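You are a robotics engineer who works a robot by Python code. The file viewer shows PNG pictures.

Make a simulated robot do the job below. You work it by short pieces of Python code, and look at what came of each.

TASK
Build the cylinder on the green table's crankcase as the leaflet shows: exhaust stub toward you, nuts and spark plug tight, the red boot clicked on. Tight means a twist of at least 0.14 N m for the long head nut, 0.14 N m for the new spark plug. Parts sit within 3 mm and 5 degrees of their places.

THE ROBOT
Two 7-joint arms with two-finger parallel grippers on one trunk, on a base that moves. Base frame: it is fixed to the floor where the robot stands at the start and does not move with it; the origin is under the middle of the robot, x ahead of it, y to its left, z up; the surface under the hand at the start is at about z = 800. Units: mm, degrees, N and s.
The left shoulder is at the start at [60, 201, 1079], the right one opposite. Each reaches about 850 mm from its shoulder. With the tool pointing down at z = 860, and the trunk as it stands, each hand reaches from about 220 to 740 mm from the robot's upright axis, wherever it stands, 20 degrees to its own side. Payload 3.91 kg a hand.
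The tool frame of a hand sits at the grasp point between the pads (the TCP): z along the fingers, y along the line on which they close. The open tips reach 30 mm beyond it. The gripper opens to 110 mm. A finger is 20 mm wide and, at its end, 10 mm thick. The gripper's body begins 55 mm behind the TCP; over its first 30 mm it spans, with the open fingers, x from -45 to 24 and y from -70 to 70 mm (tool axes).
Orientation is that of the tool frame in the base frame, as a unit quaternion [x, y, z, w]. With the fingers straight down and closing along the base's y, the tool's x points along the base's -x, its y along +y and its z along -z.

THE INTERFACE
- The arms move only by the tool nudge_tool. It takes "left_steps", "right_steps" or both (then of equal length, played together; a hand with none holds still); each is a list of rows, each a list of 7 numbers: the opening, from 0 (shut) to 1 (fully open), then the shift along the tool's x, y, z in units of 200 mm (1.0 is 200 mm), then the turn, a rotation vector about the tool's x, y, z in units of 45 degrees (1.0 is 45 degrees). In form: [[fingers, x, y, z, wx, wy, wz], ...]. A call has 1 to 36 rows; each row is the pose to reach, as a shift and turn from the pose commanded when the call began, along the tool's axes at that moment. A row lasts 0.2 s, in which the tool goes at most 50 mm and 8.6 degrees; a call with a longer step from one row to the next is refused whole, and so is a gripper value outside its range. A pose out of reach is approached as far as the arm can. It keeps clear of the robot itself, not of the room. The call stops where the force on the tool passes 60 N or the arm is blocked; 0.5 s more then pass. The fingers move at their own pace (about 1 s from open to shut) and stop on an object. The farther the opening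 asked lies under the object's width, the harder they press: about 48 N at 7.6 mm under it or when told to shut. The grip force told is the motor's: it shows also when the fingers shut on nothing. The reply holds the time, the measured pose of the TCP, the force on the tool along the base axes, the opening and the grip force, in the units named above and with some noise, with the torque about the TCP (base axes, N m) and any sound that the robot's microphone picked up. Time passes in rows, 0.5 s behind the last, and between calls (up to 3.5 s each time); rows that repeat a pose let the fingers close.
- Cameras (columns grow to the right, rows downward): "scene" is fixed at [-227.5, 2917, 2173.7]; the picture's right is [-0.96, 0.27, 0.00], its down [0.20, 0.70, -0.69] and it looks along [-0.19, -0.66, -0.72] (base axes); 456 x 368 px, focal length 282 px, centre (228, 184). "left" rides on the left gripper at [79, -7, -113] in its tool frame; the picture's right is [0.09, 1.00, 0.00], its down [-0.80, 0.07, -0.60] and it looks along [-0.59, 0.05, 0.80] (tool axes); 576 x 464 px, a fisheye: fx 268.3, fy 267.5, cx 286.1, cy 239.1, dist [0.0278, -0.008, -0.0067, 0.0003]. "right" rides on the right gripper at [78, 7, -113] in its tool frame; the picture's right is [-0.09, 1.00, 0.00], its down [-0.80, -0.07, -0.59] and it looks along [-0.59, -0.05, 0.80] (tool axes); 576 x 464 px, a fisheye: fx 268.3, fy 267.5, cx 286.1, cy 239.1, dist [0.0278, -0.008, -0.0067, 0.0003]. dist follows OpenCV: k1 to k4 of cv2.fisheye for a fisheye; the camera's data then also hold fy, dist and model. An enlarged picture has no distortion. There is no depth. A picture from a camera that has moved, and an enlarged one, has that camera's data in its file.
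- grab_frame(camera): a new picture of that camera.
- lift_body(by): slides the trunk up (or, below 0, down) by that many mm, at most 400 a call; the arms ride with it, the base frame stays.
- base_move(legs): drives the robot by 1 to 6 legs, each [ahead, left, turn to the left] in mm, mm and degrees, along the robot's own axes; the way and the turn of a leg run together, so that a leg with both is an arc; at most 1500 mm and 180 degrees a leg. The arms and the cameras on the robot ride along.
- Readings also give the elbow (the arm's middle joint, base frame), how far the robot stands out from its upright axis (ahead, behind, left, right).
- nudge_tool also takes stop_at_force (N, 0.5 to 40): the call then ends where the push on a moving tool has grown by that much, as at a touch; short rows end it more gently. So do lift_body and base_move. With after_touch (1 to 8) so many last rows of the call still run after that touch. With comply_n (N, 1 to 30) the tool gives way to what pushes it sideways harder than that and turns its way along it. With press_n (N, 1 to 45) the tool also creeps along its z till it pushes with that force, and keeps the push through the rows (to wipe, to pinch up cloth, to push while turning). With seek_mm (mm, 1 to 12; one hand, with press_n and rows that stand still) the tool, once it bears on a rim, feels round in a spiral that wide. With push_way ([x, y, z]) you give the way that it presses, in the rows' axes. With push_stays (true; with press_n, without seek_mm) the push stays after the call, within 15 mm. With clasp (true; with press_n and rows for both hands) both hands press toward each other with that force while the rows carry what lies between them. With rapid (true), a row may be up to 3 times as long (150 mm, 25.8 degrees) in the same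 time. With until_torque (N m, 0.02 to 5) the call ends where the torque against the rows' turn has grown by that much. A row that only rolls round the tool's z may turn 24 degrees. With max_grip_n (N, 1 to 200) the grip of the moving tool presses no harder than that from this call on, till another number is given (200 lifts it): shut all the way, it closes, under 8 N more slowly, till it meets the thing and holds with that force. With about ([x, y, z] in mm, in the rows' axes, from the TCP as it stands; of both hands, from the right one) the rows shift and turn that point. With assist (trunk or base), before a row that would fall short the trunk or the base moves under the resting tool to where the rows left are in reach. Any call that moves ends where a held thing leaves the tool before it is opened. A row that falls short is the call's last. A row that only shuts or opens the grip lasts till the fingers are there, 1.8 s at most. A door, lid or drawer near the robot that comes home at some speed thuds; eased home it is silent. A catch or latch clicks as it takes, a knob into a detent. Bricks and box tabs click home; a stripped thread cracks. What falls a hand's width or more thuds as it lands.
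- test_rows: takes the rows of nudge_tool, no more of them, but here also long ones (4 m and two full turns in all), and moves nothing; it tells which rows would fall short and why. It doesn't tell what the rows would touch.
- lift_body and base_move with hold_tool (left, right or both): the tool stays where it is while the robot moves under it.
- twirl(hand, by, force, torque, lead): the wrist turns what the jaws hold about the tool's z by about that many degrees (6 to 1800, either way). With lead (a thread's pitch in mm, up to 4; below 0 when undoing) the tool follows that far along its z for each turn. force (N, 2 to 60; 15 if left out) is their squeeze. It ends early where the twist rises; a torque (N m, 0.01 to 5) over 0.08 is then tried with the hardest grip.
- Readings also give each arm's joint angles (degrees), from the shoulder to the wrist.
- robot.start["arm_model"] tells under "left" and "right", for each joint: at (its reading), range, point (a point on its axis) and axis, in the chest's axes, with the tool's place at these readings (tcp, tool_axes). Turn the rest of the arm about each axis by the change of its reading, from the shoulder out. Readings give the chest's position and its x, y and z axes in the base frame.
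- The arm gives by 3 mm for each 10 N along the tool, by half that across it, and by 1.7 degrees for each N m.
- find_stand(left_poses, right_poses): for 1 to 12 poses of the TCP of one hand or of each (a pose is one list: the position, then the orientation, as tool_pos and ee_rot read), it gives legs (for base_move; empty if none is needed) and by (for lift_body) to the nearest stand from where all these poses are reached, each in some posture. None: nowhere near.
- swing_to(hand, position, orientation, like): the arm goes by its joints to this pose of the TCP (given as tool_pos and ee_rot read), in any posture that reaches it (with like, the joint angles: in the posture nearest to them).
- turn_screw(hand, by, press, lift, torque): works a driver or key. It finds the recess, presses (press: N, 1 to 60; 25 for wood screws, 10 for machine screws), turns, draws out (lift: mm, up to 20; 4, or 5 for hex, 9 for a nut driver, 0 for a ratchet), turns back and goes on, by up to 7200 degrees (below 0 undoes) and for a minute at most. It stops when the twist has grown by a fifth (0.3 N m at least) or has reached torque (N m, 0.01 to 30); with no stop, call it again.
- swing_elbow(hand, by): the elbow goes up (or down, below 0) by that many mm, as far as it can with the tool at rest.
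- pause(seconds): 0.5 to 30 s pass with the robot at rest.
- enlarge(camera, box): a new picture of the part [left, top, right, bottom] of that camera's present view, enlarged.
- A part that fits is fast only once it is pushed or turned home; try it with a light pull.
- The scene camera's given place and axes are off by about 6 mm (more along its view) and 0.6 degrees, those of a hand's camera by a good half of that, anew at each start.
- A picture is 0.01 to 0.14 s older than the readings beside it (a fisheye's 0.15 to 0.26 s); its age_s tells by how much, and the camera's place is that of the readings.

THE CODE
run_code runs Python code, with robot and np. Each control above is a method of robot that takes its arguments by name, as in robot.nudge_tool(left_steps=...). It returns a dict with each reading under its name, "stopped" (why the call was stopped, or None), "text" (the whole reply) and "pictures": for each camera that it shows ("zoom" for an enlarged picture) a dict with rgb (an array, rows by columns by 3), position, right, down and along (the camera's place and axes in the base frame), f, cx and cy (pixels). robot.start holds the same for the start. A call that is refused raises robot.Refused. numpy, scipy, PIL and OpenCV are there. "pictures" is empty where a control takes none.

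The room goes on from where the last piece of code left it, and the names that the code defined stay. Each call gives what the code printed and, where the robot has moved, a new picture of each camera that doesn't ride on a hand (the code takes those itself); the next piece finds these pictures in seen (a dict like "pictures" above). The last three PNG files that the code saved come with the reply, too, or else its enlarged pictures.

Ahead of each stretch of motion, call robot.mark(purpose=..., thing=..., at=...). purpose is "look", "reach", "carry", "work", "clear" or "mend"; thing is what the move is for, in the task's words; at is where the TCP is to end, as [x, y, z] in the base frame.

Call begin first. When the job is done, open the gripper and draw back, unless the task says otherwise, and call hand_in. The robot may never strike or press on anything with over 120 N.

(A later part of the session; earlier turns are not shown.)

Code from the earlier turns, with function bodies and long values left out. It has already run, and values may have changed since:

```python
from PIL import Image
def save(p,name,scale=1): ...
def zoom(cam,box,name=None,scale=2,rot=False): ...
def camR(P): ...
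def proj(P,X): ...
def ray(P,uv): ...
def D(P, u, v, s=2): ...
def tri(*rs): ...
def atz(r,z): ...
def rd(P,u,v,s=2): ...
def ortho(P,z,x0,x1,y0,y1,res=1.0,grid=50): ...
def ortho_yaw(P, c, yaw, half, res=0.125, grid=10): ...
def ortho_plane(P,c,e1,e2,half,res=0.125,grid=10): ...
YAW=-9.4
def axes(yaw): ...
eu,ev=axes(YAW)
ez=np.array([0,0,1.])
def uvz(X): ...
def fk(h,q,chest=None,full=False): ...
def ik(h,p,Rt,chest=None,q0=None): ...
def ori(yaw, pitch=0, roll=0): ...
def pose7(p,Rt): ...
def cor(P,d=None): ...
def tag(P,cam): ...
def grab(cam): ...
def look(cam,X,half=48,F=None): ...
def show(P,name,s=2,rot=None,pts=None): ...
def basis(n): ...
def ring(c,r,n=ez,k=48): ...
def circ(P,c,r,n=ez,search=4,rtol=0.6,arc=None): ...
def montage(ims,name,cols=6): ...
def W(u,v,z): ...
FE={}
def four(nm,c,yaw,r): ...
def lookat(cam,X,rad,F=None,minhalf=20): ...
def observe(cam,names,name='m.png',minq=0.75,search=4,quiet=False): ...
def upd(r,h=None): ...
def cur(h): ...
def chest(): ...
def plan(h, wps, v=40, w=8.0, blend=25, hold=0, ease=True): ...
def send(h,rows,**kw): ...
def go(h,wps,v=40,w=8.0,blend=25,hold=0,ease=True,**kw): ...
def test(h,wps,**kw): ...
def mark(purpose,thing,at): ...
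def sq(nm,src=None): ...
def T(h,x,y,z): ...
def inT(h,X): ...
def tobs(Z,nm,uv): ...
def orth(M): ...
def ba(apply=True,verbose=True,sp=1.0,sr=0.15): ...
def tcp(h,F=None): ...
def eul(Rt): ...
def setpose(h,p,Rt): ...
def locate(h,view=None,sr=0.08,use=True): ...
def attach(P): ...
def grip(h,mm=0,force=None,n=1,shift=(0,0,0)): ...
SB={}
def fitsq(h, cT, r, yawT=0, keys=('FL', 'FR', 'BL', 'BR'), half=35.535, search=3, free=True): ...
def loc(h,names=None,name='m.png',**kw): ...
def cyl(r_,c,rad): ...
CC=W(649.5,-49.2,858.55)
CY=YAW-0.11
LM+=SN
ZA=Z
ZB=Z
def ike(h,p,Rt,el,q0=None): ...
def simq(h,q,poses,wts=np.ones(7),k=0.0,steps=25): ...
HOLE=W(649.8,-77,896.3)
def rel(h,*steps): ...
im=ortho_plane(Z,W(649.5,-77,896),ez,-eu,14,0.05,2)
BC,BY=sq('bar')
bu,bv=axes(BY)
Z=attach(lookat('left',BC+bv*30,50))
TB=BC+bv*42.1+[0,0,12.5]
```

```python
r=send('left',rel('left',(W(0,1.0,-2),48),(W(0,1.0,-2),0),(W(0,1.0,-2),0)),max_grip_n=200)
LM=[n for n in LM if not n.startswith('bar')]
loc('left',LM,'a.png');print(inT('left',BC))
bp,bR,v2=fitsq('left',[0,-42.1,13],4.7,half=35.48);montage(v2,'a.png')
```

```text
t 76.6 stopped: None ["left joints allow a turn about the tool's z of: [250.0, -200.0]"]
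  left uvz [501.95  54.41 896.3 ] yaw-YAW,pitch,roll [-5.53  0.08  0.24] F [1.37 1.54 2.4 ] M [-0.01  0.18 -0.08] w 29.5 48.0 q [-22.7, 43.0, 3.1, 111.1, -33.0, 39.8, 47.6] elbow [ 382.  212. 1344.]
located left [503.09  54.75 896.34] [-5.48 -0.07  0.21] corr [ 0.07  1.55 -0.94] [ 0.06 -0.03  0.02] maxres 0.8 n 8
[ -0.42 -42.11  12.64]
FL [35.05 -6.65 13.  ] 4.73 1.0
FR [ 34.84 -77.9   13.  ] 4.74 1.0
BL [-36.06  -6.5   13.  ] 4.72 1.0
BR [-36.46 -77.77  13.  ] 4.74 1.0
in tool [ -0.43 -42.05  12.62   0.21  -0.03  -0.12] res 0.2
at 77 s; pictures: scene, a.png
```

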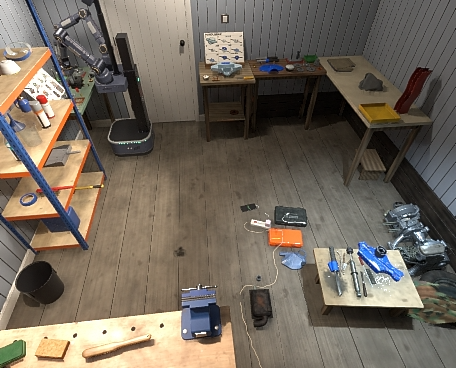

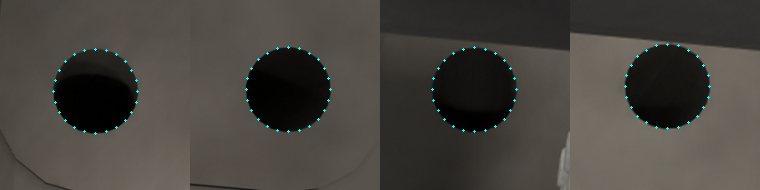

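```python
mark('carry','cylinder barrel',W(649.2,-7.1,957.7))
p,_=cur('left')
r=go('left',[(p+[0,0,40],None,None)],v=20,hold=2)
loc('left',LM,'a.png')
bp,bR,v2=fitsq('left',bp,4.7,half=35.48);montage(v2,'a.png');print(eul(cur('left')[1]@bR))
```

```text
t 78.4 stopped: None ["left joints allow a turn about the tool's z of: [250.0, -200.0]"]
  left uvz [502.13  54.54 935.5 ] yaw-YAW,pitch,roll [-5.08 -0.2   0.67] F [ -0.99  -0.77 -23.2 ] M [ 0.95 -0.09  0.02] w 29.5 47.5 q [-23.6, 37.7, 4.8, 110.1, -30.1, 46.4, 46.1] elbow [ 358.  225. 1359.]
located left [504.12  54.72 935.79] [-5.33 -0.    0.92] corr [ 0.41  2.14 -0.77] [ 0.34 -0.04 -0.34] maxres 1.2 n 7
FL [35.23 -6.81 12.62] 4.7 1.0
FR [ 35.2  -77.16  12.62] 4.66 1.0
BL [-35.52  -6.57  12.62] 4.69 1.0
BR [-35.23 -76.94  12.62] 4.67 1.0
in tool [ -0.5  -42.17  13.32  -0.49  -0.04  -0.19] res 0.2
[-5.13  0.04  1.41]
at 78 s; pictures: scene, a.png
```

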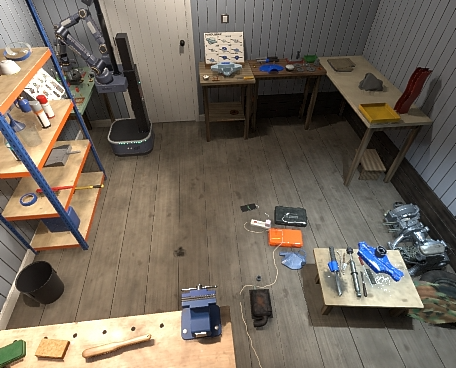

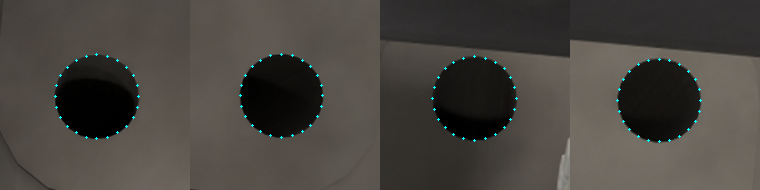

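```python
locate('left',sr=0.6)
def place(cp,cR,top,Rw): Rt=Rw@cR.T; return top-Rt@cp,Rt
tp,tR=place(bp,bR,np.r_[CC[:2],975+85+16],ori(CY));print(uvz(tp),eul(tR))
p,_=cur('left')
r=go('left',[(np.r_[p[:2],tp[2]+2]+W(15,-8,0),None,None),(tp,tR,None)],v=22,blend=35,hold=2)
loc('left',LM,'a.png',sr=0.6)
bp,bR,v2=fitsq('left',bp,4.7,half=35.48)
def barstate():
    p,Rt=cur('left');Rb=Rt@bR;top=p+Rt@bp;print('barrel eul',eul(Rb),'top',uvz(top),'bottom',uvz(top+85*Rb[:,2]));return top,Rb
top,Rb=barstate()
loc('right',LM,'b.png')
def sqpts(c,Rb,h,z): return np.array([c+Rb@np.array([x,y,z]) for x,y in [(s*h,t) for s in(-1,1) for t in(-35,0,35)]+[(t,s*h) for s in(-1,1) for t in(-35,0,35)]])
Z=attach(lookat('right',np.r_[CC[:2],975],75));show(Z,'b.png',1.5,pts=sqpts(top,Rb,47.5,85))
show(grab('left'),'c.png',1.2);
```

```text
located left [504.    54.45 935.58] [-5.34  0.02  1.04] corr [ 0.3   1.87 -0.98] [ 0.46 -0.08 -0.35] maxres 0.5 n 7
[ 649.23   -6.92 1088.96] [-0.3  -0.04 -0.49]
t 82.3 stopped: None ["left joints allow a turn about the tool's z of: [220.0, -150.0]"]
  left uvz [ 648.27   -2.86 1088.7 ] yaw-YAW,pitch,roll [-0.36 -0.24 -1.29] F [ -0.    -0.61 -21.9 ] M [0.98 0.   0.02] w 29.5 47.7 q [-25.9, 48.0, 7.6, 60.1, -21.7, 82.9, 35.7] elbow [ 395.  186. 1330.]
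located left [ 648.63   -1.65 1089.25] [-0.3  -0.45 -1.17] corr [ 0.   -0.08  0.95] [0.25 0.33 0.01] maxres 0.4 n 5
FL [35.   -6.81 13.32] 4.73 1.0
FR [ 35.02 -77.5   13.32] 4.69 1.0
BL [-36.14  -6.58  13.32] 4.72 1.0
BR [-35.74 -77.3   13.32] 4.69 1.0
in tool [ -0.5  -42.17  13.39  -0.57  -0.03  -0.18] res 0.1
barrel eul [-0.12 -0.42 -0.6 ] top [ 648.81  -44.08 1076.72] bottom [648.19 -44.98 991.72]
located right [ 624.43 -234.96 1057.38] [80.19 30.16  0.12] corr [ 0.95 -0.61 -0.54] [-0.11 -0.11  0.06] maxres 0.8 n 7
at 82 s; pictures: scene, a.png, b.png, c.png
```

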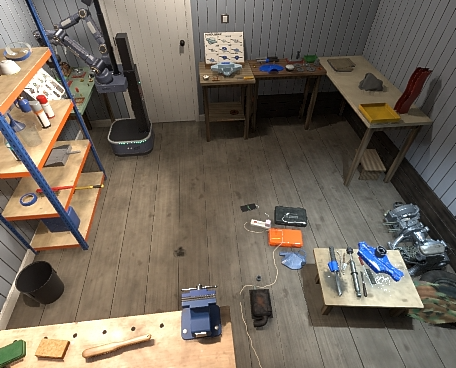

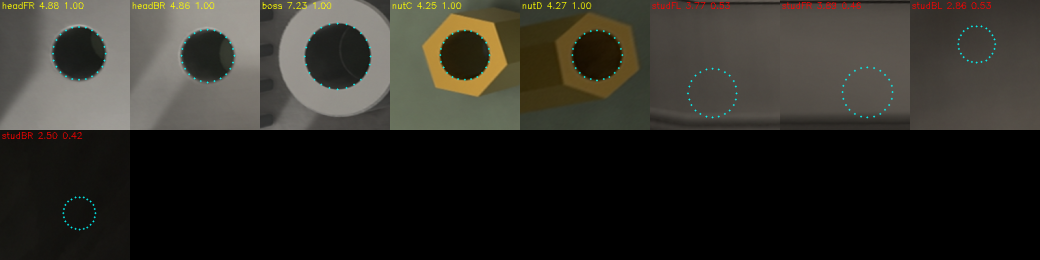

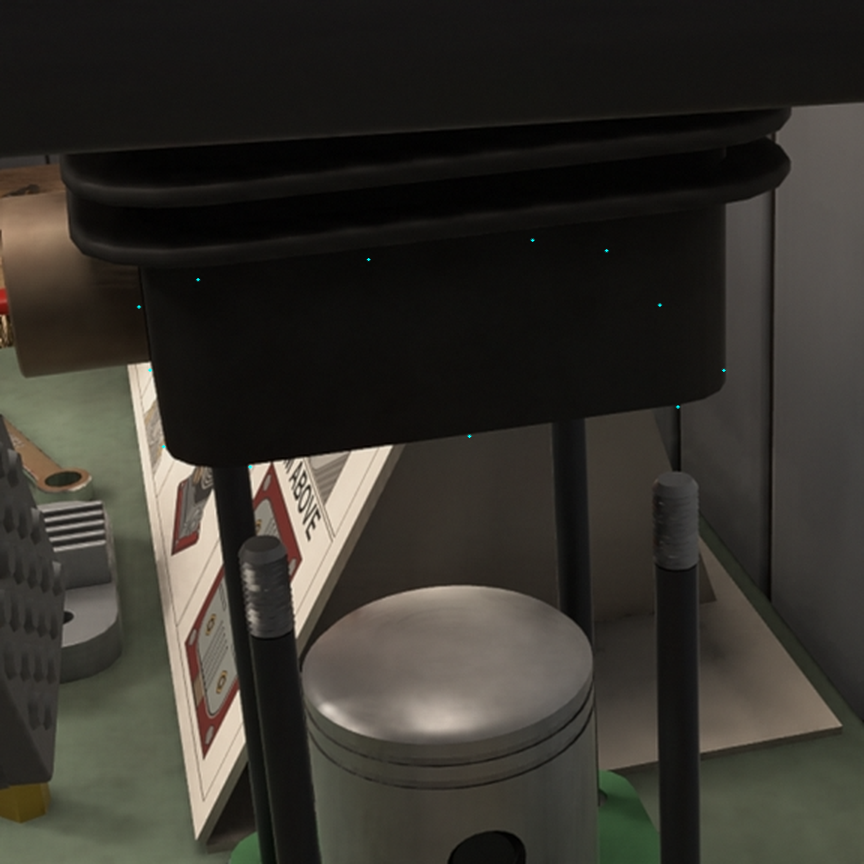

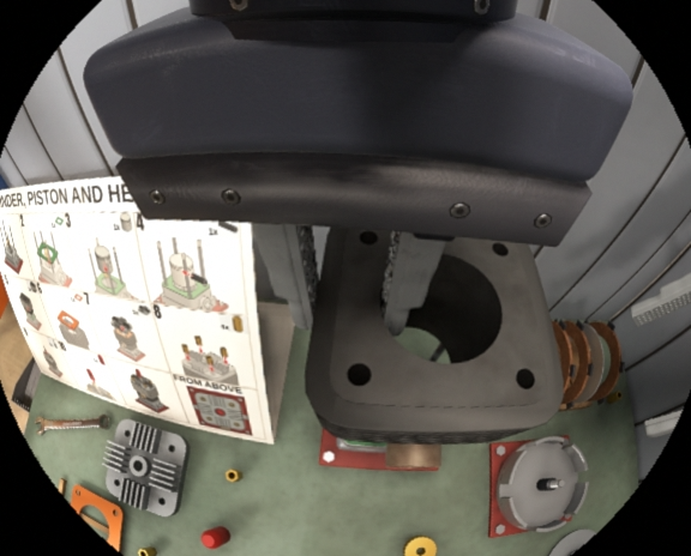

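```python
rs=[]
for Z in (ZA,ZB,attach(lookat('right',W(548.8,-248.8,864.4),12))):
    C,rr,q,v=circ(Z,W(548.8,-248.8,864.4),4.0,search=2,rtol=0.6);print(uvz(C),rr,q);rs.append(ray(Z,proj(Z,C)[0]))
X,e=tri(*rs);print(uvz(X),e);FE['bask']=[X,4.0];LM.append('bask')
tp,tR=place(bp,bR,np.r_[CC[:2],975+85+4],ori(CY))
r=go('left',[(tp,tR,None)],v=5,hold=3)
NS=[n for n in LM if not n.startswith('stud')]
loc('left',NS,'a.png',sr=0.4);top,Rb=barstate()
loc('right',LM,'b.png')
Z=attach(lookat('right',W(650,-95,980),58));im=show(Z,None,2,pts=sqpts(top,Rb,47.5,85));Image.fromarray((255*(im[250:850]/255)**0.5).astype('uint8')).save('b.png')
```

```text
[ 550.17 -251.31  864.4 ] 4.133724939192069 0.9444444444444444
[ 549.93 -249.17  864.4 ] 3.9411207062487126 1.0
[ 548.81 -248.3   864.4 ] 4.003498121333506 1.0
[ 549.18 -249.    866.1 ] [0.09, 0.04, 0.05]
t 84.0 stopped: None ["left joints allow a turn about the tool's z of: [220.0, -170.0]"]
  left uvz [ 649.17   -9.5  1076.6 ] yaw-YAW,pitch,roll [-0.24  0.17 -0.68] F [  0.89   0.76 -23.9 ] M [ 1.    0.01 -0.01] w 29.5 48.1 q [-26.5, 49.1, 7.2, 60.9, -22.3, 81.1, 36.6] elbow [ 397.  181. 1327.]
located left [ 649.44   -9.03 1076.28] [-0.29  0.45 -0.79] corr [-0.04  0.02 -1.25] [-0.   -0.15  0.1 ] maxres 0.5 n 6
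barrel eul [-0.12  0.48 -0.22] top [ 649.82  -51.39 1063.47] bottom [650.53 -51.72 978.48]
located right [ 624.74 -235.   1056.36] [80.12 30.22  0.23] corr [ 1.14 -0.57 -1.47] [-0.05 -0.02  0.05] maxres 0.4 n 6
at 84 s; pictures: scene, a.png, b.png
```

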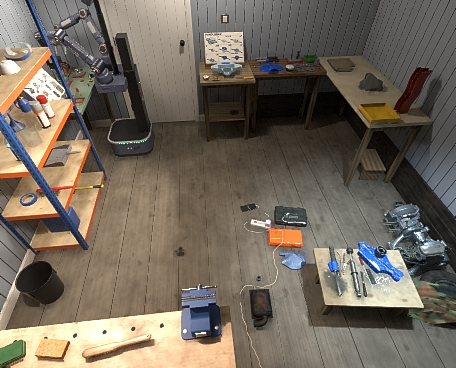

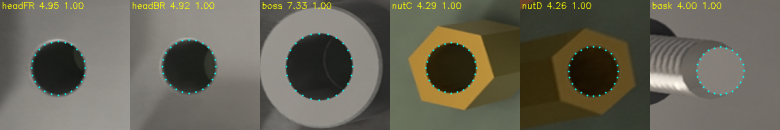

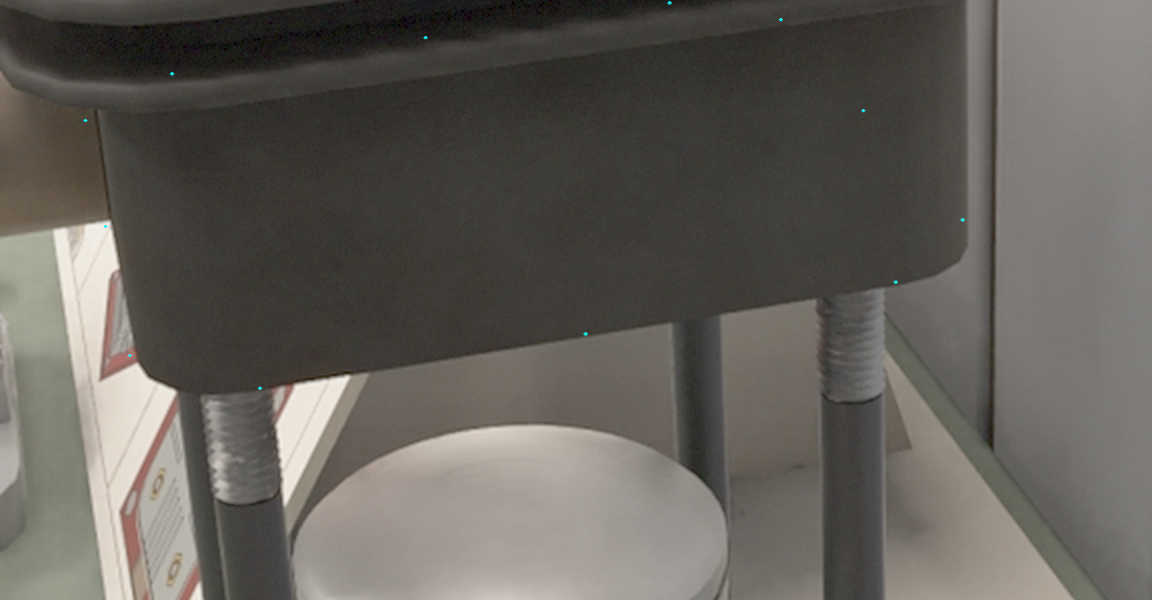

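```python
tp,tR=place(bp,bR,np.r_[CC[:2],975+85+1],ori(CY,0.1,0))
r=go('left',[(tp,tR,None)],v=2.5,hold=2)
loc('left',NS,'a.png',sr=0.25);top,Rb=barstate()
```

```text
t 85.1 stopped: None ["left joints allow a turn about the tool's z of: [220.0, -170.0]"]
  left uvz [ 650.55   -7.45 1074.4 ] yaw-YAW,pitch,roll [-0.24  0.04 -0.46] F [  0.    0.  -23.9] M [ 0.99  0.01 -0.03] w 29.5 48.5 q [-26.3, 49.2, 7.0, 61.0, -22.3, 81.1, 36.4] elbow [ 396.  184. 1327.]
located left [ 649.92   -6.57 1073.37] [-0.35  0.14 -0.5 ] corr [-0.55  0.21  0.53] [ 0.   -0.07  0.02] maxres 0.5 n 6
barrel eul [-0.17  0.17  0.07] top [ 650.2   -48.86 1060.35] bottom [650.45 -48.76 975.35]
at 85 s; pictures: scene, a.png
```

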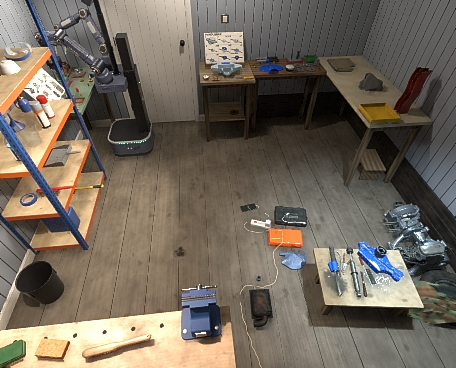

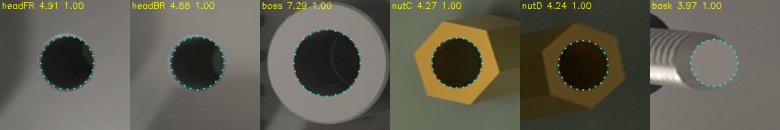

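```python
p,Rt=cur('left')
r=go('left',[(p+W(-0.7,-0.3,-1.0),None,None),(p+W(-0.5,-0.3,-118),None,None)],v=4,blend=0,stop_at_force=12)
loc('left',LM,'a.png',sr=0.25)
bp,bR,v2=fitsq('left',bp,4.7,half=35.48);top,Rb=barstate()
Z=lookat('right',W(650,-70,930),90);show(Z,'b.png',1.3);
```

```text
t 92.2 stopped: None ["left joints allow a turn about the tool's z of: [230.0, -180.0]"]
  left uvz [648.59  -9.7  957.8 ] yaw-YAW,pitch,roll [-0.36 -0.28 -0.71] F [  1.83   0.61 -16.4 ] M [ 0.95 -0.05  0.  ] w 29.5 48.2 q [-23.1, 55.7, 5.5, 70.4, -24.0, 65.2, 38.4] elbow [ 427.  172. 1294.]
located left [649.32  -7.67 958.43] [-0.29 -0.2  -0.75] corr [-0.22  0.08 -0.9 ] [ 0.08  0.07 -0.05] maxres 0.5 n 7
FL [34.97 -6.77 13.39] 4.76 0.68
FR [ 34.99 -77.53  13.39] 4.72 0.69
BL [-36.21  -6.57  13.39] 4.76 0.75
BR [-35.82 -77.34  13.39] 4.73 0.78
in tool [ -0.5  -42.15  13.37  -0.55  -0.02  -0.16] res 0.1
barrel eul [-0.12 -0.18 -0.21] top [649.56 -49.99 945.62] bottom [649.3  -50.3  860.62]
at 92 s; pictures: scene, a.png, b.png
```

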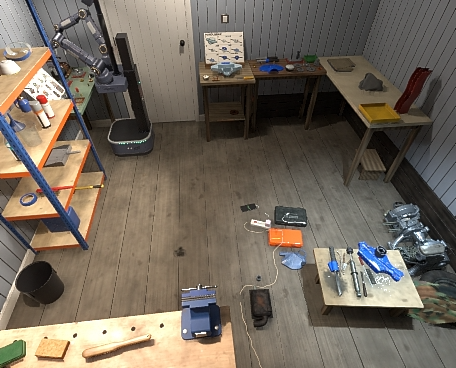

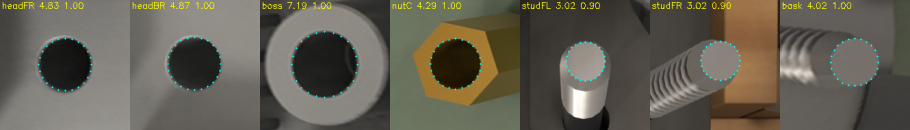

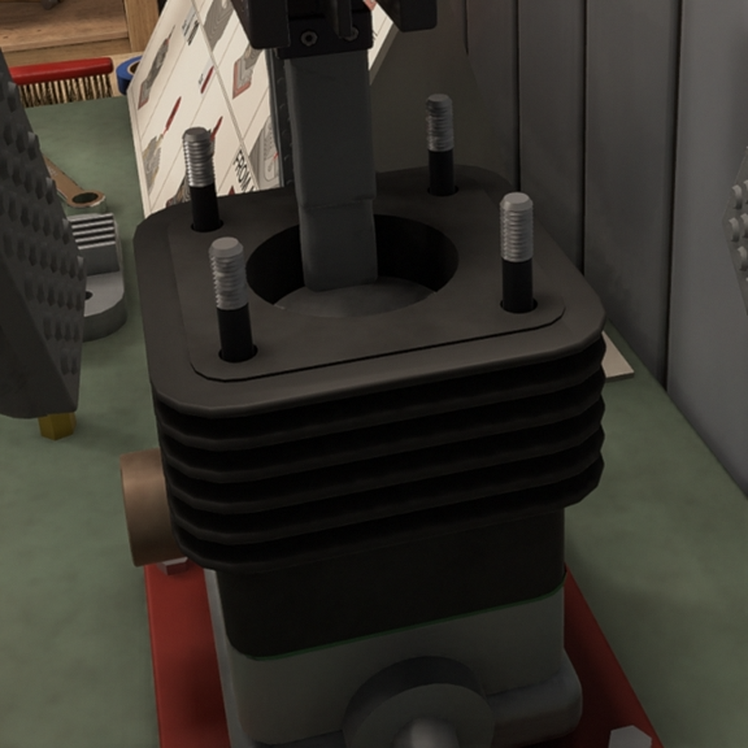

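```python
p,Rt=cur('left')
r=go('left',[(p+W(0,0.5,-5),ori(YAW-0.29,-0.1,0.0),None)],v=2,stop_at_force=20)
mark('clear','cylinder barrel',W(640,0,1030))
r=grip('left',46)
p,Rt=cur('left')
r=go('left',[(p+[0,0,68],None,46)],v=25)
loc('left',LM,'a.png')
for k in('FL','FR','BL','BR'):
    X=FE['stud'+k][0].copy();X[2]=945.05;Z=attach(lookat('left',X,10));dv=uvz(Z['position']-X);a=np.degrees(np.arctan2(dv[1],dv[0]))
    C,rr,q,v=circ(Z,X,4.7,search=2,rtol=0.2,arc=(a-100,a+100));SB['s'+k]=C
sq('s',SB)
show(grab('left'),'a.png',1.2);
```

```text
t 93.6 stopped: None ["left joints allow a turn about the tool's z of: [230.0, -180.0]"]
  left uvz [649.47  -8.24 958.6 ] yaw-YAW,pitch,roll [-0.12  0.06 -0.68] F [ 0.67 -1.   -4.6 ] M [ 0.49 -0.12  0.04] w 29.5 47.9 q [-22.8, 55.7, 5.6, 70.7, -24.3, 64.7, 38.6] elbow [ 426.  172. 1294.]
t 95.8 stopped: None ["left joints allow a turn about the tool's z of: [230.0, -180.0]"]
  left uvz [647.86  -7.08 959.1 ] yaw-YAW,pitch,roll [-0.23 -0.    0.  ] F [0.89 1.36 4.  ] M [-0.09 -0.02  0.03] w 45.6 0.2 q [-23.3, 55.8, 5.2, 70.4, -24.5, 65.4, 38.8] elbow [ 426.  174. 1293.]
t 97.1 stopped: None ["left joints allow a turn about the tool's z of: [230.0, -170.0]"]
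  left uvz [ 646.29   -8.05 1019.1 ] yaw-YAW,pitch,roll [-0.24 -0.01  0.11] F [-0.26 -0.25  0.2 ] M [-0.02 -0.01  0.01] w 45.6 0.1 q [-25.3, 51.9, 5.8, 66.3, -23.1, 73.6, 37.8] elbow [ 408.  175. 1313.]
located left [ 647.59   -6.31 1013.92] [-0.16 -0.01  0.16] corr [-0.59  1.43 -5.09] [0.05 0.01 0.04] maxres 0.5 n 6
s [649.27 -48.74 945.05] yaw-YAW 0.01 pitch 70.96 70.93 z [945.05 945.05 945.05 945.05]
at 97 s; pictures: scene, a.png
```

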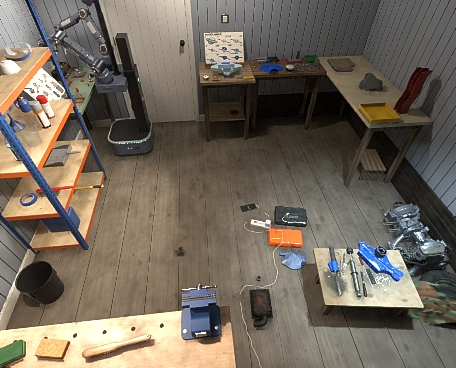

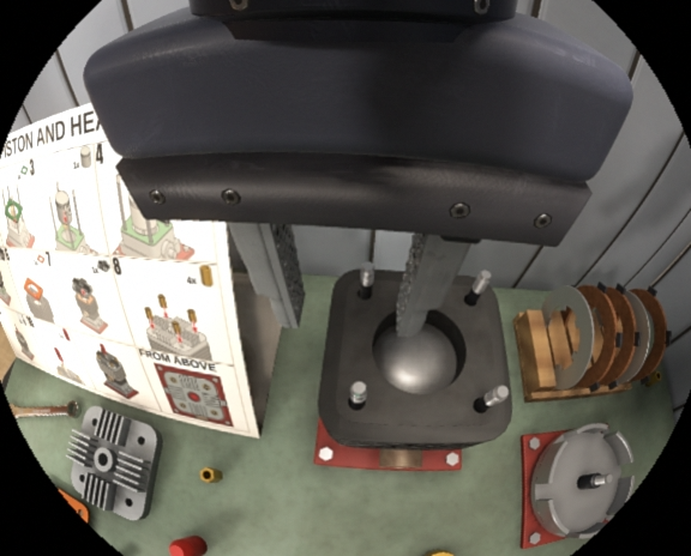

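```python
setpose('left',W(647.3,-6.5,1021),cur('left')[1])
OC,OY=sq('org');ON=['org'+k for k in('FL','FR','BL','BR')]
mark('reach','orange gasket',np.r_[OC[:2],834.8])
r=go('left',[(W(570,90,1015),None,None),(np.r_[OC[:2],905],ori(OY),104),(np.r_[OC[:2],856],None,104)],hold=2,blend=30)
loc('left',ON+['nutB','boss','headFR','boot','nutA'],'a.png')
```

```text
org [413.44 304.97 809.02] yaw-YAW -0.13 pitch 70.95 70.97 z [809.03 809.03 809.02 809.  ]
t 101.0 stopped: None ["left joints allow a turn about the tool's z of: [220.0, -260.0]"]
  left uvz [417.05 304.   852.8 ] yaw-YAW,pitch,roll [-0.12 -0.12  0.1 ] F [1.1  0.69 0.5 ] M [ 0.01 -0.05  0.03] w 103.5 0.0 q [8.2, 27.0, -14.5, 132.1, -41.0, 18.6, 17.4] elbow [ 319.  335. 1355.]
located left [415.85 305.3  852.79] [-0.3  -0.06 -0.08] corr [-1.26  0.77 -1.2 ] [ 0.01  0.06 -0.1 ] maxres 3.6 n 6
at 101 s; pictures: scene, a.png
```

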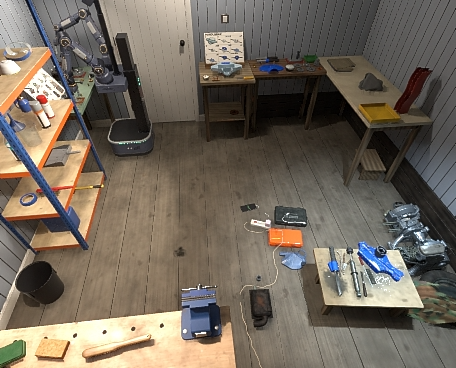

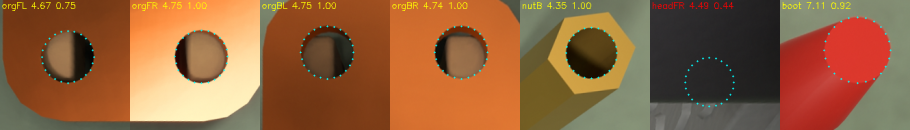

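```python
r=go('left',[(np.r_[OC[:2],835.2],ori(OY),104)],v=6,hold=1,stop_at_force=4)
loc('left',ON,'a.png');print(inT('left',OC))
```

```text
t 102.4 stopped: None ["left joints allow a turn about the tool's z of: [220.0, -260.0]"]
  left uvz [412.76 303.59 836.  ] yaw-YAW,pitch,roll [-0.12 -0.12  0.1 ] F [-0.49  0.53  0.5 ] M [0.02 0.   0.01] w 103.5 0.0 q [6.9, 31.0, -17.7, 132.4, -43.3, 14.0, 19.8] elbow [ 339.  332. 1348.]
located left [413.04 304.93 836.69] [-0.29 -0.15 -0.1 ] corr [-0.43  0.43  0.93] [-0.01  0.06 -0.04] maxres 0.9 n 4
[-0.47  0.09 27.66]
at 102 s; pictures: scene, a.png
```

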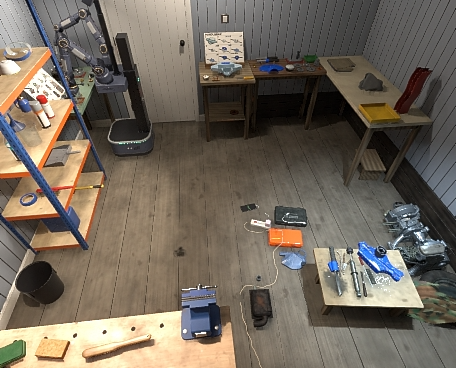

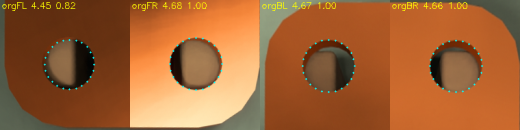

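```python
r=send('left',rel('left',(W(0.3,0,-1.5),104),(W(0.3,0,-1.5),0),(W(0.3,0,-1.5),0)),max_grip_n=18)
gp,gR,v2=fitsq('left',[0,0,26.5],4.73,half=35.48);montage(v2,'a.png')
```

```text
t 104.3 stopped: None ["left joints allow a turn about the tool's z of: [220.0, -260.0]"]
  left uvz [412.1 304.5 834.9] yaw-YAW,pitch,roll [ 0.11 -0.    0.  ] F [ 0.25  0.34 -0.1 ] M [0.03 0.   0.  ] w 93.4 14.4 q [6.6, 31.3, -18.1, 132.5, -43.3, 13.6, 20.2] elbow [ 341.  329. 1344.]
FL [34.63 35.99 26.5 ] 4.5 0.76
FR [ 34.91 -35.52  26.5 ] 4.76 1.0
BL [-37.31  35.72  26.5 ] 4.75 1.0
BR [-36.8 -36.   26.5] 4.74 1.0
in tool [-0.42 -0.02 25.28 -0.09 -0.31  0.29] res 1.1
at 104 s; pictures: scene, a.png
```

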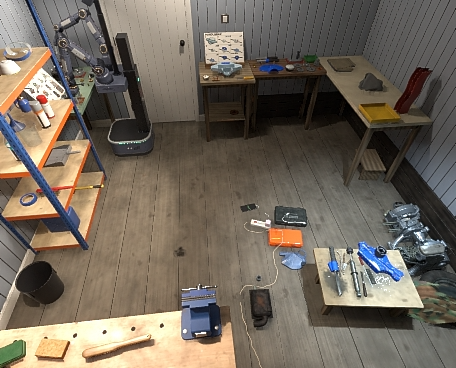

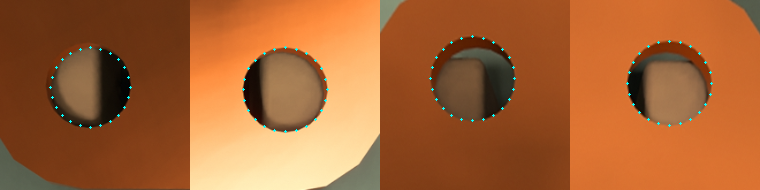

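```python
mark('carry','orange gasket',W(649.1,-49.2,976))
setpose('left',W(413.1,304.9,834.5),cur('left')[1]);p,_=cur('left')
r=go('left',[(p+[0,0,70],None,None),(W(560,100,1020),ori(CY),None),(W(649.1,-49.2,1024),None,None),(W(649.1,-49.2,1011),None,None)],v=36,blend=35,hold=3)
loc('left',NS,'a.png')
gp,gR,v2=fitsq('left',gp,4.73,half=35.48);montage(v2,'a.png')
print(uvz(T('left',*gp)),eul(cur('left')[1]@gR))
```

```text
t 109.1 stopped: None ["left joints allow a turn about the tool's z of: [230.0, -160.0]"]
  left uvz [ 648.52  -49.04 1011.  ] yaw-YAW,pitch,roll [-0.12 -0.13  0.22] F [-0.07  0.39 -0.7 ] M [ 0.01 -0.01  0.04] w 93.4 14.5 q [-28.5, 56.9, 6.3, 60.9, -23.0, 75.0, 40.6] elbow [ 418.  147. 1298.]
located left [ 648.7   -49.06 1010.41] [-0.13 -0.03  0.12] corr [ 0.22 -1.2  -0.87] [0.08 0.01 0.02] maxres 0.6 n 7
FL [34.74 35.84 25.28] 4.72 0.92
FR [ 35.26 -35.23  25.28] 4.71 0.85
BL [-36.28  35.33  25.28] 4.73 0.85
BR [-35.78 -35.72  25.28] 4.72 0.88
in tool [-0.42  0.04 25.09 -0.01  0.03  0.4 ] res 0.2
[649.11 -48.97 985.32] [-0.53 -0.06  0.13]
at 109 s; pictures: scene, a.png
```

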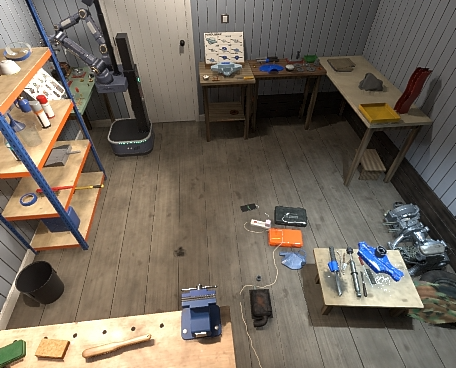

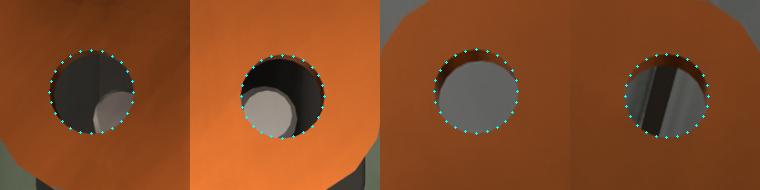

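```python
tp,tR=place(gp,gR,np.r_[CC[:2],979],ori(CY))
r=go('left',[(tp,tR,None)],v=4,hold=1)
loc('left',LM,'a.png');print(uvz(T('left',*gp)),eul(cur('left')[1]@gR))
```

```text
t 110.1 stopped: None ["left joints allow a turn about the tool's z of: [230.0, -160.0]"]
  left uvz [ 648.66  -50.53 1004.1 ] yaw-YAW,pitch,roll [-0.12 -0.13  0.22] F [-0.54  0.21 -0.7 ] M [-0.05  0.    0.  ] w 93.4 14.3 q [-28.4, 57.4, 6.2, 61.0, -23.1, 74.3, 40.7] elbow [ 417.  147. 1295.]
located left [ 648.66  -49.88 1005.4 ] [-0.13 -0.06  0.13] corr [ 0.13 -0.45  0.7 ] [ 0.02 -0.03  0.02] maxres 0.4 n 7
[649.05 -49.77 980.31] [-0.53 -0.09  0.14]
at 110 s; pictures: scene, a.png
```

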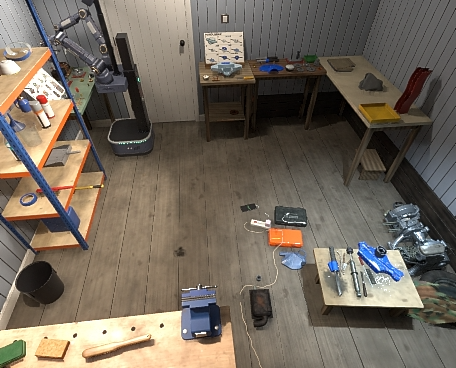

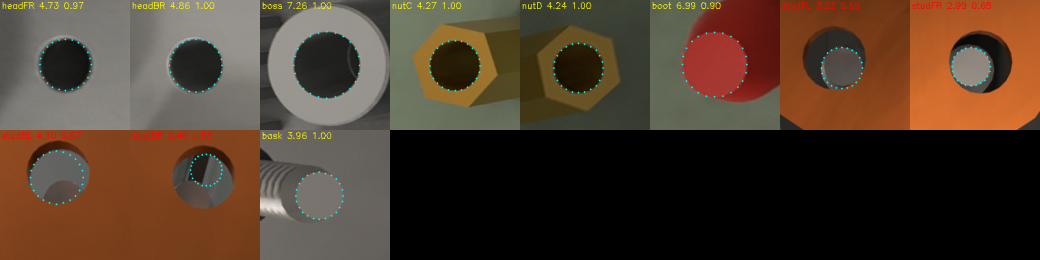

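```python
r=go('left',[(W(649.1,-49.3,1002.5),ori(YAW+0.15),None),(W(649.3,-49.3,977),None,None)],v=3.5,blend=0,stop_at_force=4)
loc('left',LM,'a.png');print(uvz(T('left',*gp)),eul(cur('left')[1]@gR))
Z=lookat('right',W(650,-50,960),70);show(Z,'a.png',1.2);
```

```text
t 112.6 stopped: None ["left joints allow a turn about the tool's z of: [230.0, -160.0]"]
  left uvz [648.93 -50.9  977.  ] yaw-YAW,pitch,roll [ 0.45  0.26 -0.32] F [-0.59  0.51  0.4 ] M [0.   0.03 0.03] w 93.4 14.5 q [-27.7, 58.8, 5.6, 63.6, -23.4, 69.7, 41.7] elbow [ 424.  145. 1290.]
located left [648.86 -49.93 977.37] [ 0.4   0.37 -0.35] corr [-0.98 -1.78 -0.5 ] [-0.05 -0.01 -0.02] maxres 0.5 n 7
[649.44 -50.03 952.28] [-0.01  0.34 -0.33]
at 113 s; pictures: scene, a.png
```

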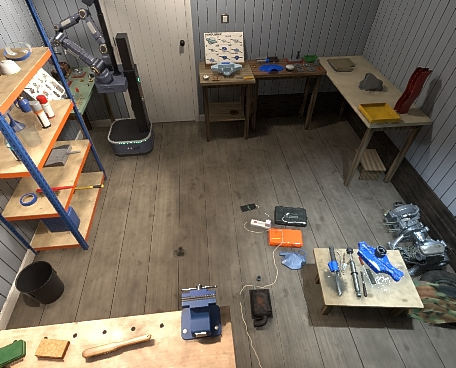

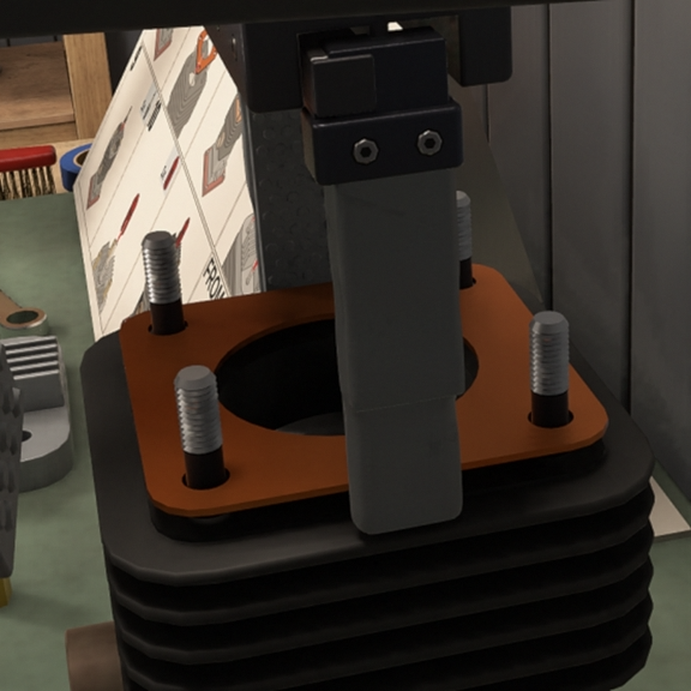

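```python
mark('clear','orange gasket',W(649,-50,1022))
r=grip('left',103)
HC,HY=sq('head');HN=['head'+k for k in('FL','FR','BL','BR')]
p,_=cur('left')
mark('reach','cylinder head',np.r_[HC[:2],844])
r=go('left',[(p+[0,0,55],None,103),(W(565,120,1000),None,110),(np.r_[HC[:2],925],ori(HY),110),(np.r_[HC[:2],878],None,110)],hold=3,blend=22)
observe('left',HN+['nutB','boss','boot','nutA','nutC'],'a.png',quiet=True);locate('left')
Z=attach(lookat('left',HC+[0,0,10],66));Image.fromarray(ortho_yaw(Z,HC+[0,0,16],HY,62,0.125)).save('a.png')
Z=lookat('right',W(650,-50,960),70);show(Z,'b.png',1.0);
```

```text
t 113.3 stopped: None ["left joints allow a turn about the tool's z of: [230.0, -160.0]"]
  left uvz [649.09 -50.67 977.1 ] yaw-YAW,pitch,roll [ 0.45  0.13 -0.22] F [ 0.02 -0.71  0.6 ] M [ 0.01  0.   -0.01] w 103.4 0.0 q [-27.7, 58.9, 5.6, 63.4, -23.4, 69.9, 41.6] elbow [ 422.  147. 1285.]
head [528.21 235.84 812.17] yaw-YAW -0.13 pitch 71.01 70.97 z [812.17 812.16 812.17 812.18]
t 117.3 stopped: None ["left joints allow a turn about the tool's z of: [220.0, -230.0]"]
  left uvz [529.82 236.31 878.4 ] yaw-YAW,pitch,roll [-0.24  0.01 -0.11] F [-0.12 -0.53 -0.1 ] M [ 0.02  0.02 -0.01] w 109.5 0.1 q [0.7, 34.8, -3.5, 112.9, -32.2, 35.3, 23.0] elbow [ 361.  308. 1337.]
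located left [528.41 238.31 877.21] [-0.25  0.06 -0.19] corr [-1.15  1.42 -0.66] [ 0.01  0.01 -0.07] maxres 1.0 n 7
at 117 s; pictures: scene, a.png, b.png
```

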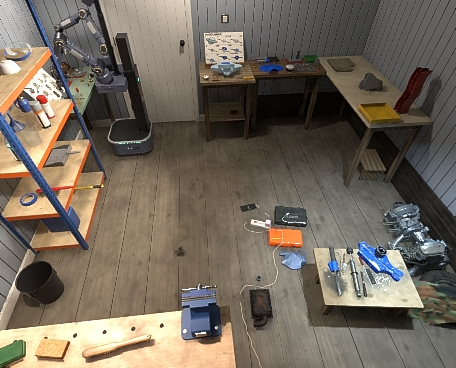

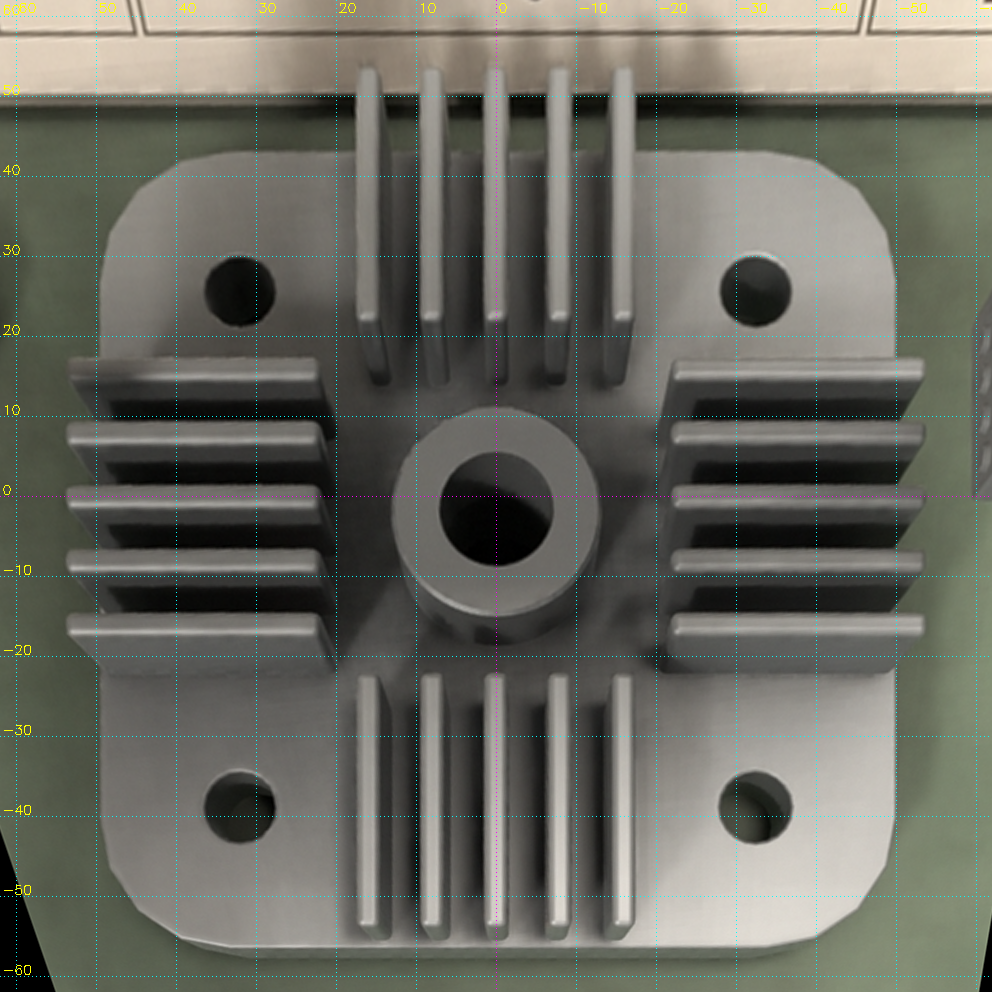

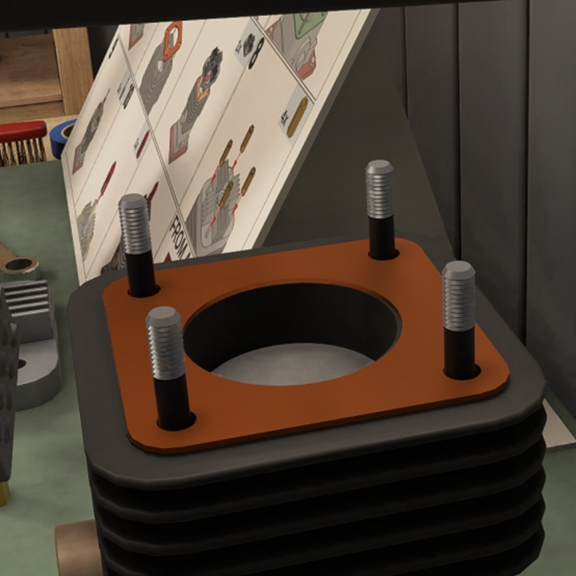

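```python
r=go('left',[(np.r_[HC[:2],861],ori(HY),110)],v=7,hold=1)
observe('left',HN+['nutB','boss','boot','nutA','nutC'],'a.png',quiet=True);locate('left');print(inT('left',HC))
```

```text
t 118.8 stopped: None ["left joints allow a turn about the tool's z of: [220.0, -230.0]"]
  left uvz [529.01 233.23 860.6 ] yaw-YAW,pitch,roll [-0.24  0.01 -0.11] F [-0.11  0.69  0.2 ] M [-0.    0.01  0.04] w 109.5 0.1 q [0.2, 37.6, -4.6, 113.1, -33.3, 32.4, 24.5] elbow [ 374.  301. 1328.]
located left [528.58 233.42 860.54] [-0.26  0.01 -0.17] corr [0.8  0.6  0.65] [-0.05 -0.01  0.05] maxres 0.8 n 7
[ 0.39  2.57 48.36]
at 119 s; pictures: scene, a.png
```

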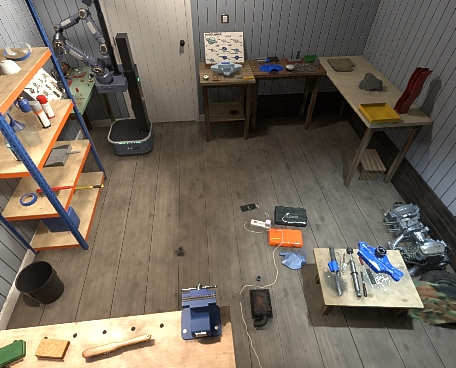

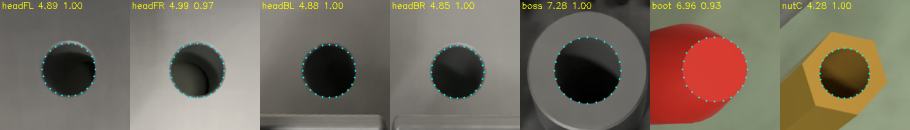

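```python
p,_=cur('left')
r=go('left',[(p+W(-0.3,2.5,-0.3),None,110),(p+W(-0.3,2.5,-16.2),None,110)],v=2,blend=0,stop_at_force=5)
observe('left',HN+['nutB','boss','boot','nutA','nutC'],'a.png',quiet=True);locate('left');print(inT('left',HC))
```

```text
t 121.4 stopped: None ["left joints allow a turn about the tool's z of: [220.0, -230.0]"]
  left uvz [527.52 236.13 845.1 ] yaw-YAW,pitch,roll [-0.24 -0.1  -0.12] F [ 0.08 -0.49  0.1 ] M [0.06 0.01 0.  ] w 109.5 0.1 q [0.5, 39.8, -5.6, 113.0, -34.1, 30.0, 25.0] elbow [ 382.  302. 1322.]
located left [528.12 235.22 846.01] [-0.26 -0.04 -0.15] corr [0.81 0.42 0.13] [-0.03 -0.04 -0.03] maxres 0.9 n 7
[-0.11  0.71 33.84]
at 121 s; pictures: scene, a.png
```

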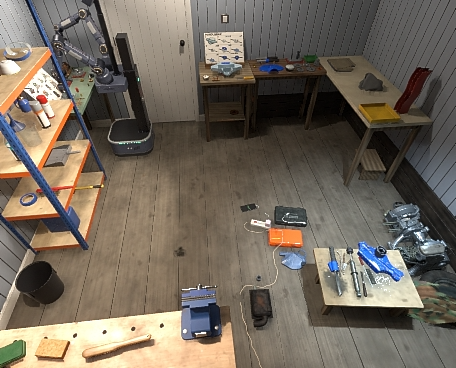

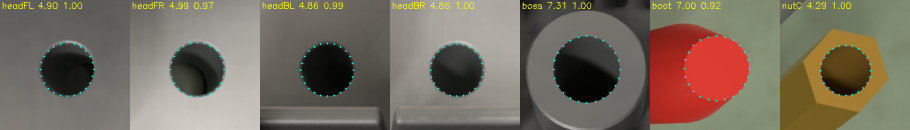

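```python
r=send('left',rel('left',(W(0,0.4,-0.5),0),(W(0,0.4,-0.5),0),(W(0,0.4,-0.5),0)),max_grip_n=45)
hp,hR,v2=fitsq('left',[0,0,33],4.9,half=35.49);montage(v2,'a.png')
```

```text
t 122.6 stopped: None ["left joints allow a turn about the tool's z of: [220.0, -230.0]"]
  left uvz [528.29 235.75 844.7 ] yaw-YAW,pitch,roll [-0.   -0.15  0.45] F [-2.19  0.35  3.5 ] M [ 0.31 -0.32  0.09] w 107.7 48.2 q [0.1, 40.1, -6.1, 112.8, -34.4, 30.1, 25.4] elbow [ 388.  299. 1320.]
FL [36.19 35.55 33.  ] 4.91 1.0
FR [ 36.   -35.67  33.  ] 5.03 0.97
BL [-35.02  35.64  33.  ] 4.89 1.0
BR [-35.46 -35.58  33.  ] 4.9 1.0
in tool [ 0.72  0.02 32.46  0.38 -0.1  -0.06] res 0.4
at 123 s; pictures: scene, a.png
```

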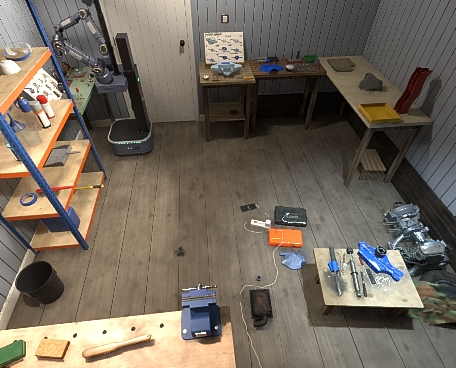

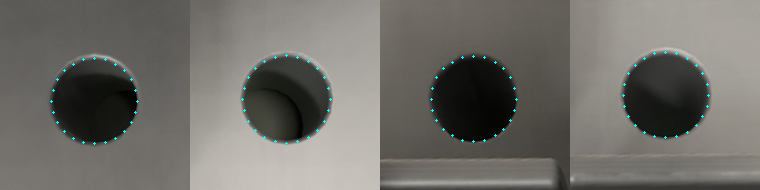

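```python
LM=[n for n in LM if not(n.startswith('head') or n=='boss')];NS=[n for n in LM if not n.startswith('stud')]
mark('carry','cylinder head',W(650.2,-49.2,993))
p,_=cur('left')
r=go('left',[(p+[0,0,100],None,None),(W(565,105,1042),ori(CY),None),(W(650.2,-49.2,1046),None,None),(W(650.2,-49.2,1034),None,None)],v=32,blend=35,hold=3)
loc('left',NS,'a.png',sr=0.12)
hp,hR,v2=fitsq('left',hp,4.9,half=35.49)
def headstate():
    p,Rt=cur('left');Rb=Rt@hR;top=p+Rt@hp;print('head eul',eul(Rb),'bottom',uvz(top+13.6*Rb[:,2]));return top,Rb
top,Rb=headstate()
```

```text
t 127.2 stopped: None ["left joints allow a turn about the tool's z of: [230.0, -160.0]"]
  left uvz [ 649.43  -45.95 1035.3 ] yaw-YAW,pitch,roll [-0.12  0.03 -0.34] F [-0.34  0.25 -4.2 ] M [ 0.01 -0.04  0.01] w 107.7 47.4 q [-28.2, 55.3, 7.7, 59.0, -23.3, 78.2, 40.1] elbow [ 414.  151. 1303.]
located left [ 650.32  -46.69 1034.68] [-0.14  0.11 -0.38] corr [ 0.43 -0.34 -1.39] [ 0.08 -0.02  0.02] maxres 0.3 n 4
FL [36.33 35.41 32.46] 4.91 0.97
FR [ 36.05 -35.59  32.46] 4.96 0.94
BL [-34.54  35.45  32.46] 4.84 1.0
BR [-35.05 -35.46  32.46] 4.87 1.0
in tool [ 0.71  0.02 32.43  0.45  0.04 -0.08] res 0.4
head eul [-0.06  0.07 -0.83] bottom [649.7  -47.08 988.66]
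at 127 s; pictures: scene, a.png
```

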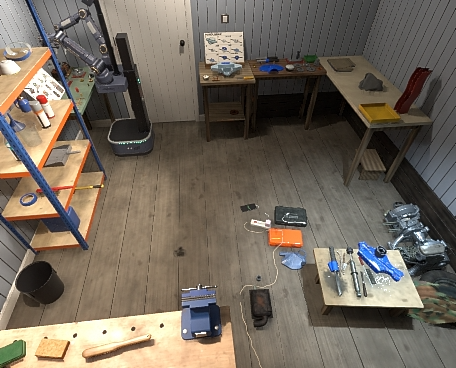

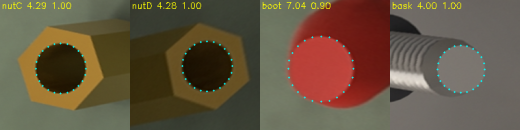

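```python
tp,tR=place(hp,hR,np.r_[CC[:2],975+13.6+2.5]+W(0,0.8,0),ori(CY,0,-0.15))
r=go('left',[(tp,tR,None)],v=4,hold=2)
loc('left',NS,'a.png',sr=0.12);top,Rb=headstate()
```

```text
t 128.9 stopped: None ["left joints allow a turn about the tool's z of: [230.0, -160.0]"]
  left uvz [ 649.78  -48.73 1023.6 ] yaw-YAW,pitch,roll [-0.12 -0.13  0.22] F [-0.16 -0.23 -5.8 ] M [ 0.02  0.01 -0.04] w 107.7 48.3 q [-28.5, 56.4, 7.3, 59.4, -23.6, 77.2, 40.8] elbow [ 416.  148. 1298.]
located left [ 648.47  -48.43 1024.37] [-0.13  0.08  0.19] corr [ 0.61 -0.28 -0.3 ] [ 0.03 -0.05  0.08] maxres 0.3 n 4
head eul [-0.05  0.05 -0.27] bottom [647.82 -48.37 978.34]
at 129 s; pictures: scene, a.png
```

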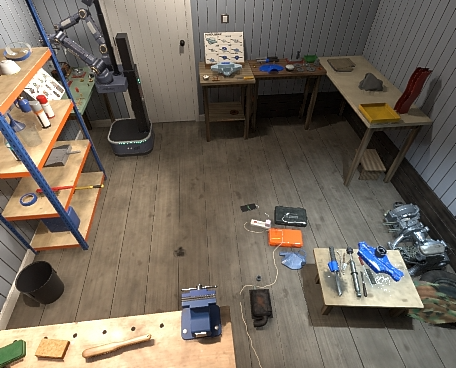

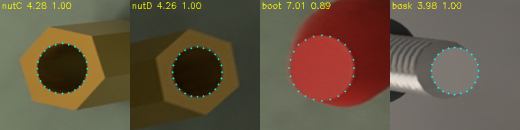

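```python
loc('right',NS,'a.png');vis=[]
for i,j in((-1,-1),(1,-1)):
    X=top+Rb@np.array([-i*35.49,j*35.49,0]);Z=attach(lookat('right',X,12));C,rr,q,v=circ(Z,X,4.85,search=3);print(uvz(C-X),rr,q);vis.append(v)
montage(vis,'b.png')
```

```text
located right [ 624.32 -235.02 1056.83] [80.16 30.21  0.17] corr [ 2.26 -0.12 -0.58] [-0.04 -0.02  0.04] maxres 0.3 n 5
[ 0.09 -1.49  0.  ] 4.667483397645715 0.9305555555555556
[-0.33 -1.69  0.  ] 4.630084563231022 0.8472222222222222
at 129 s; pictures: a.png, b.png
```

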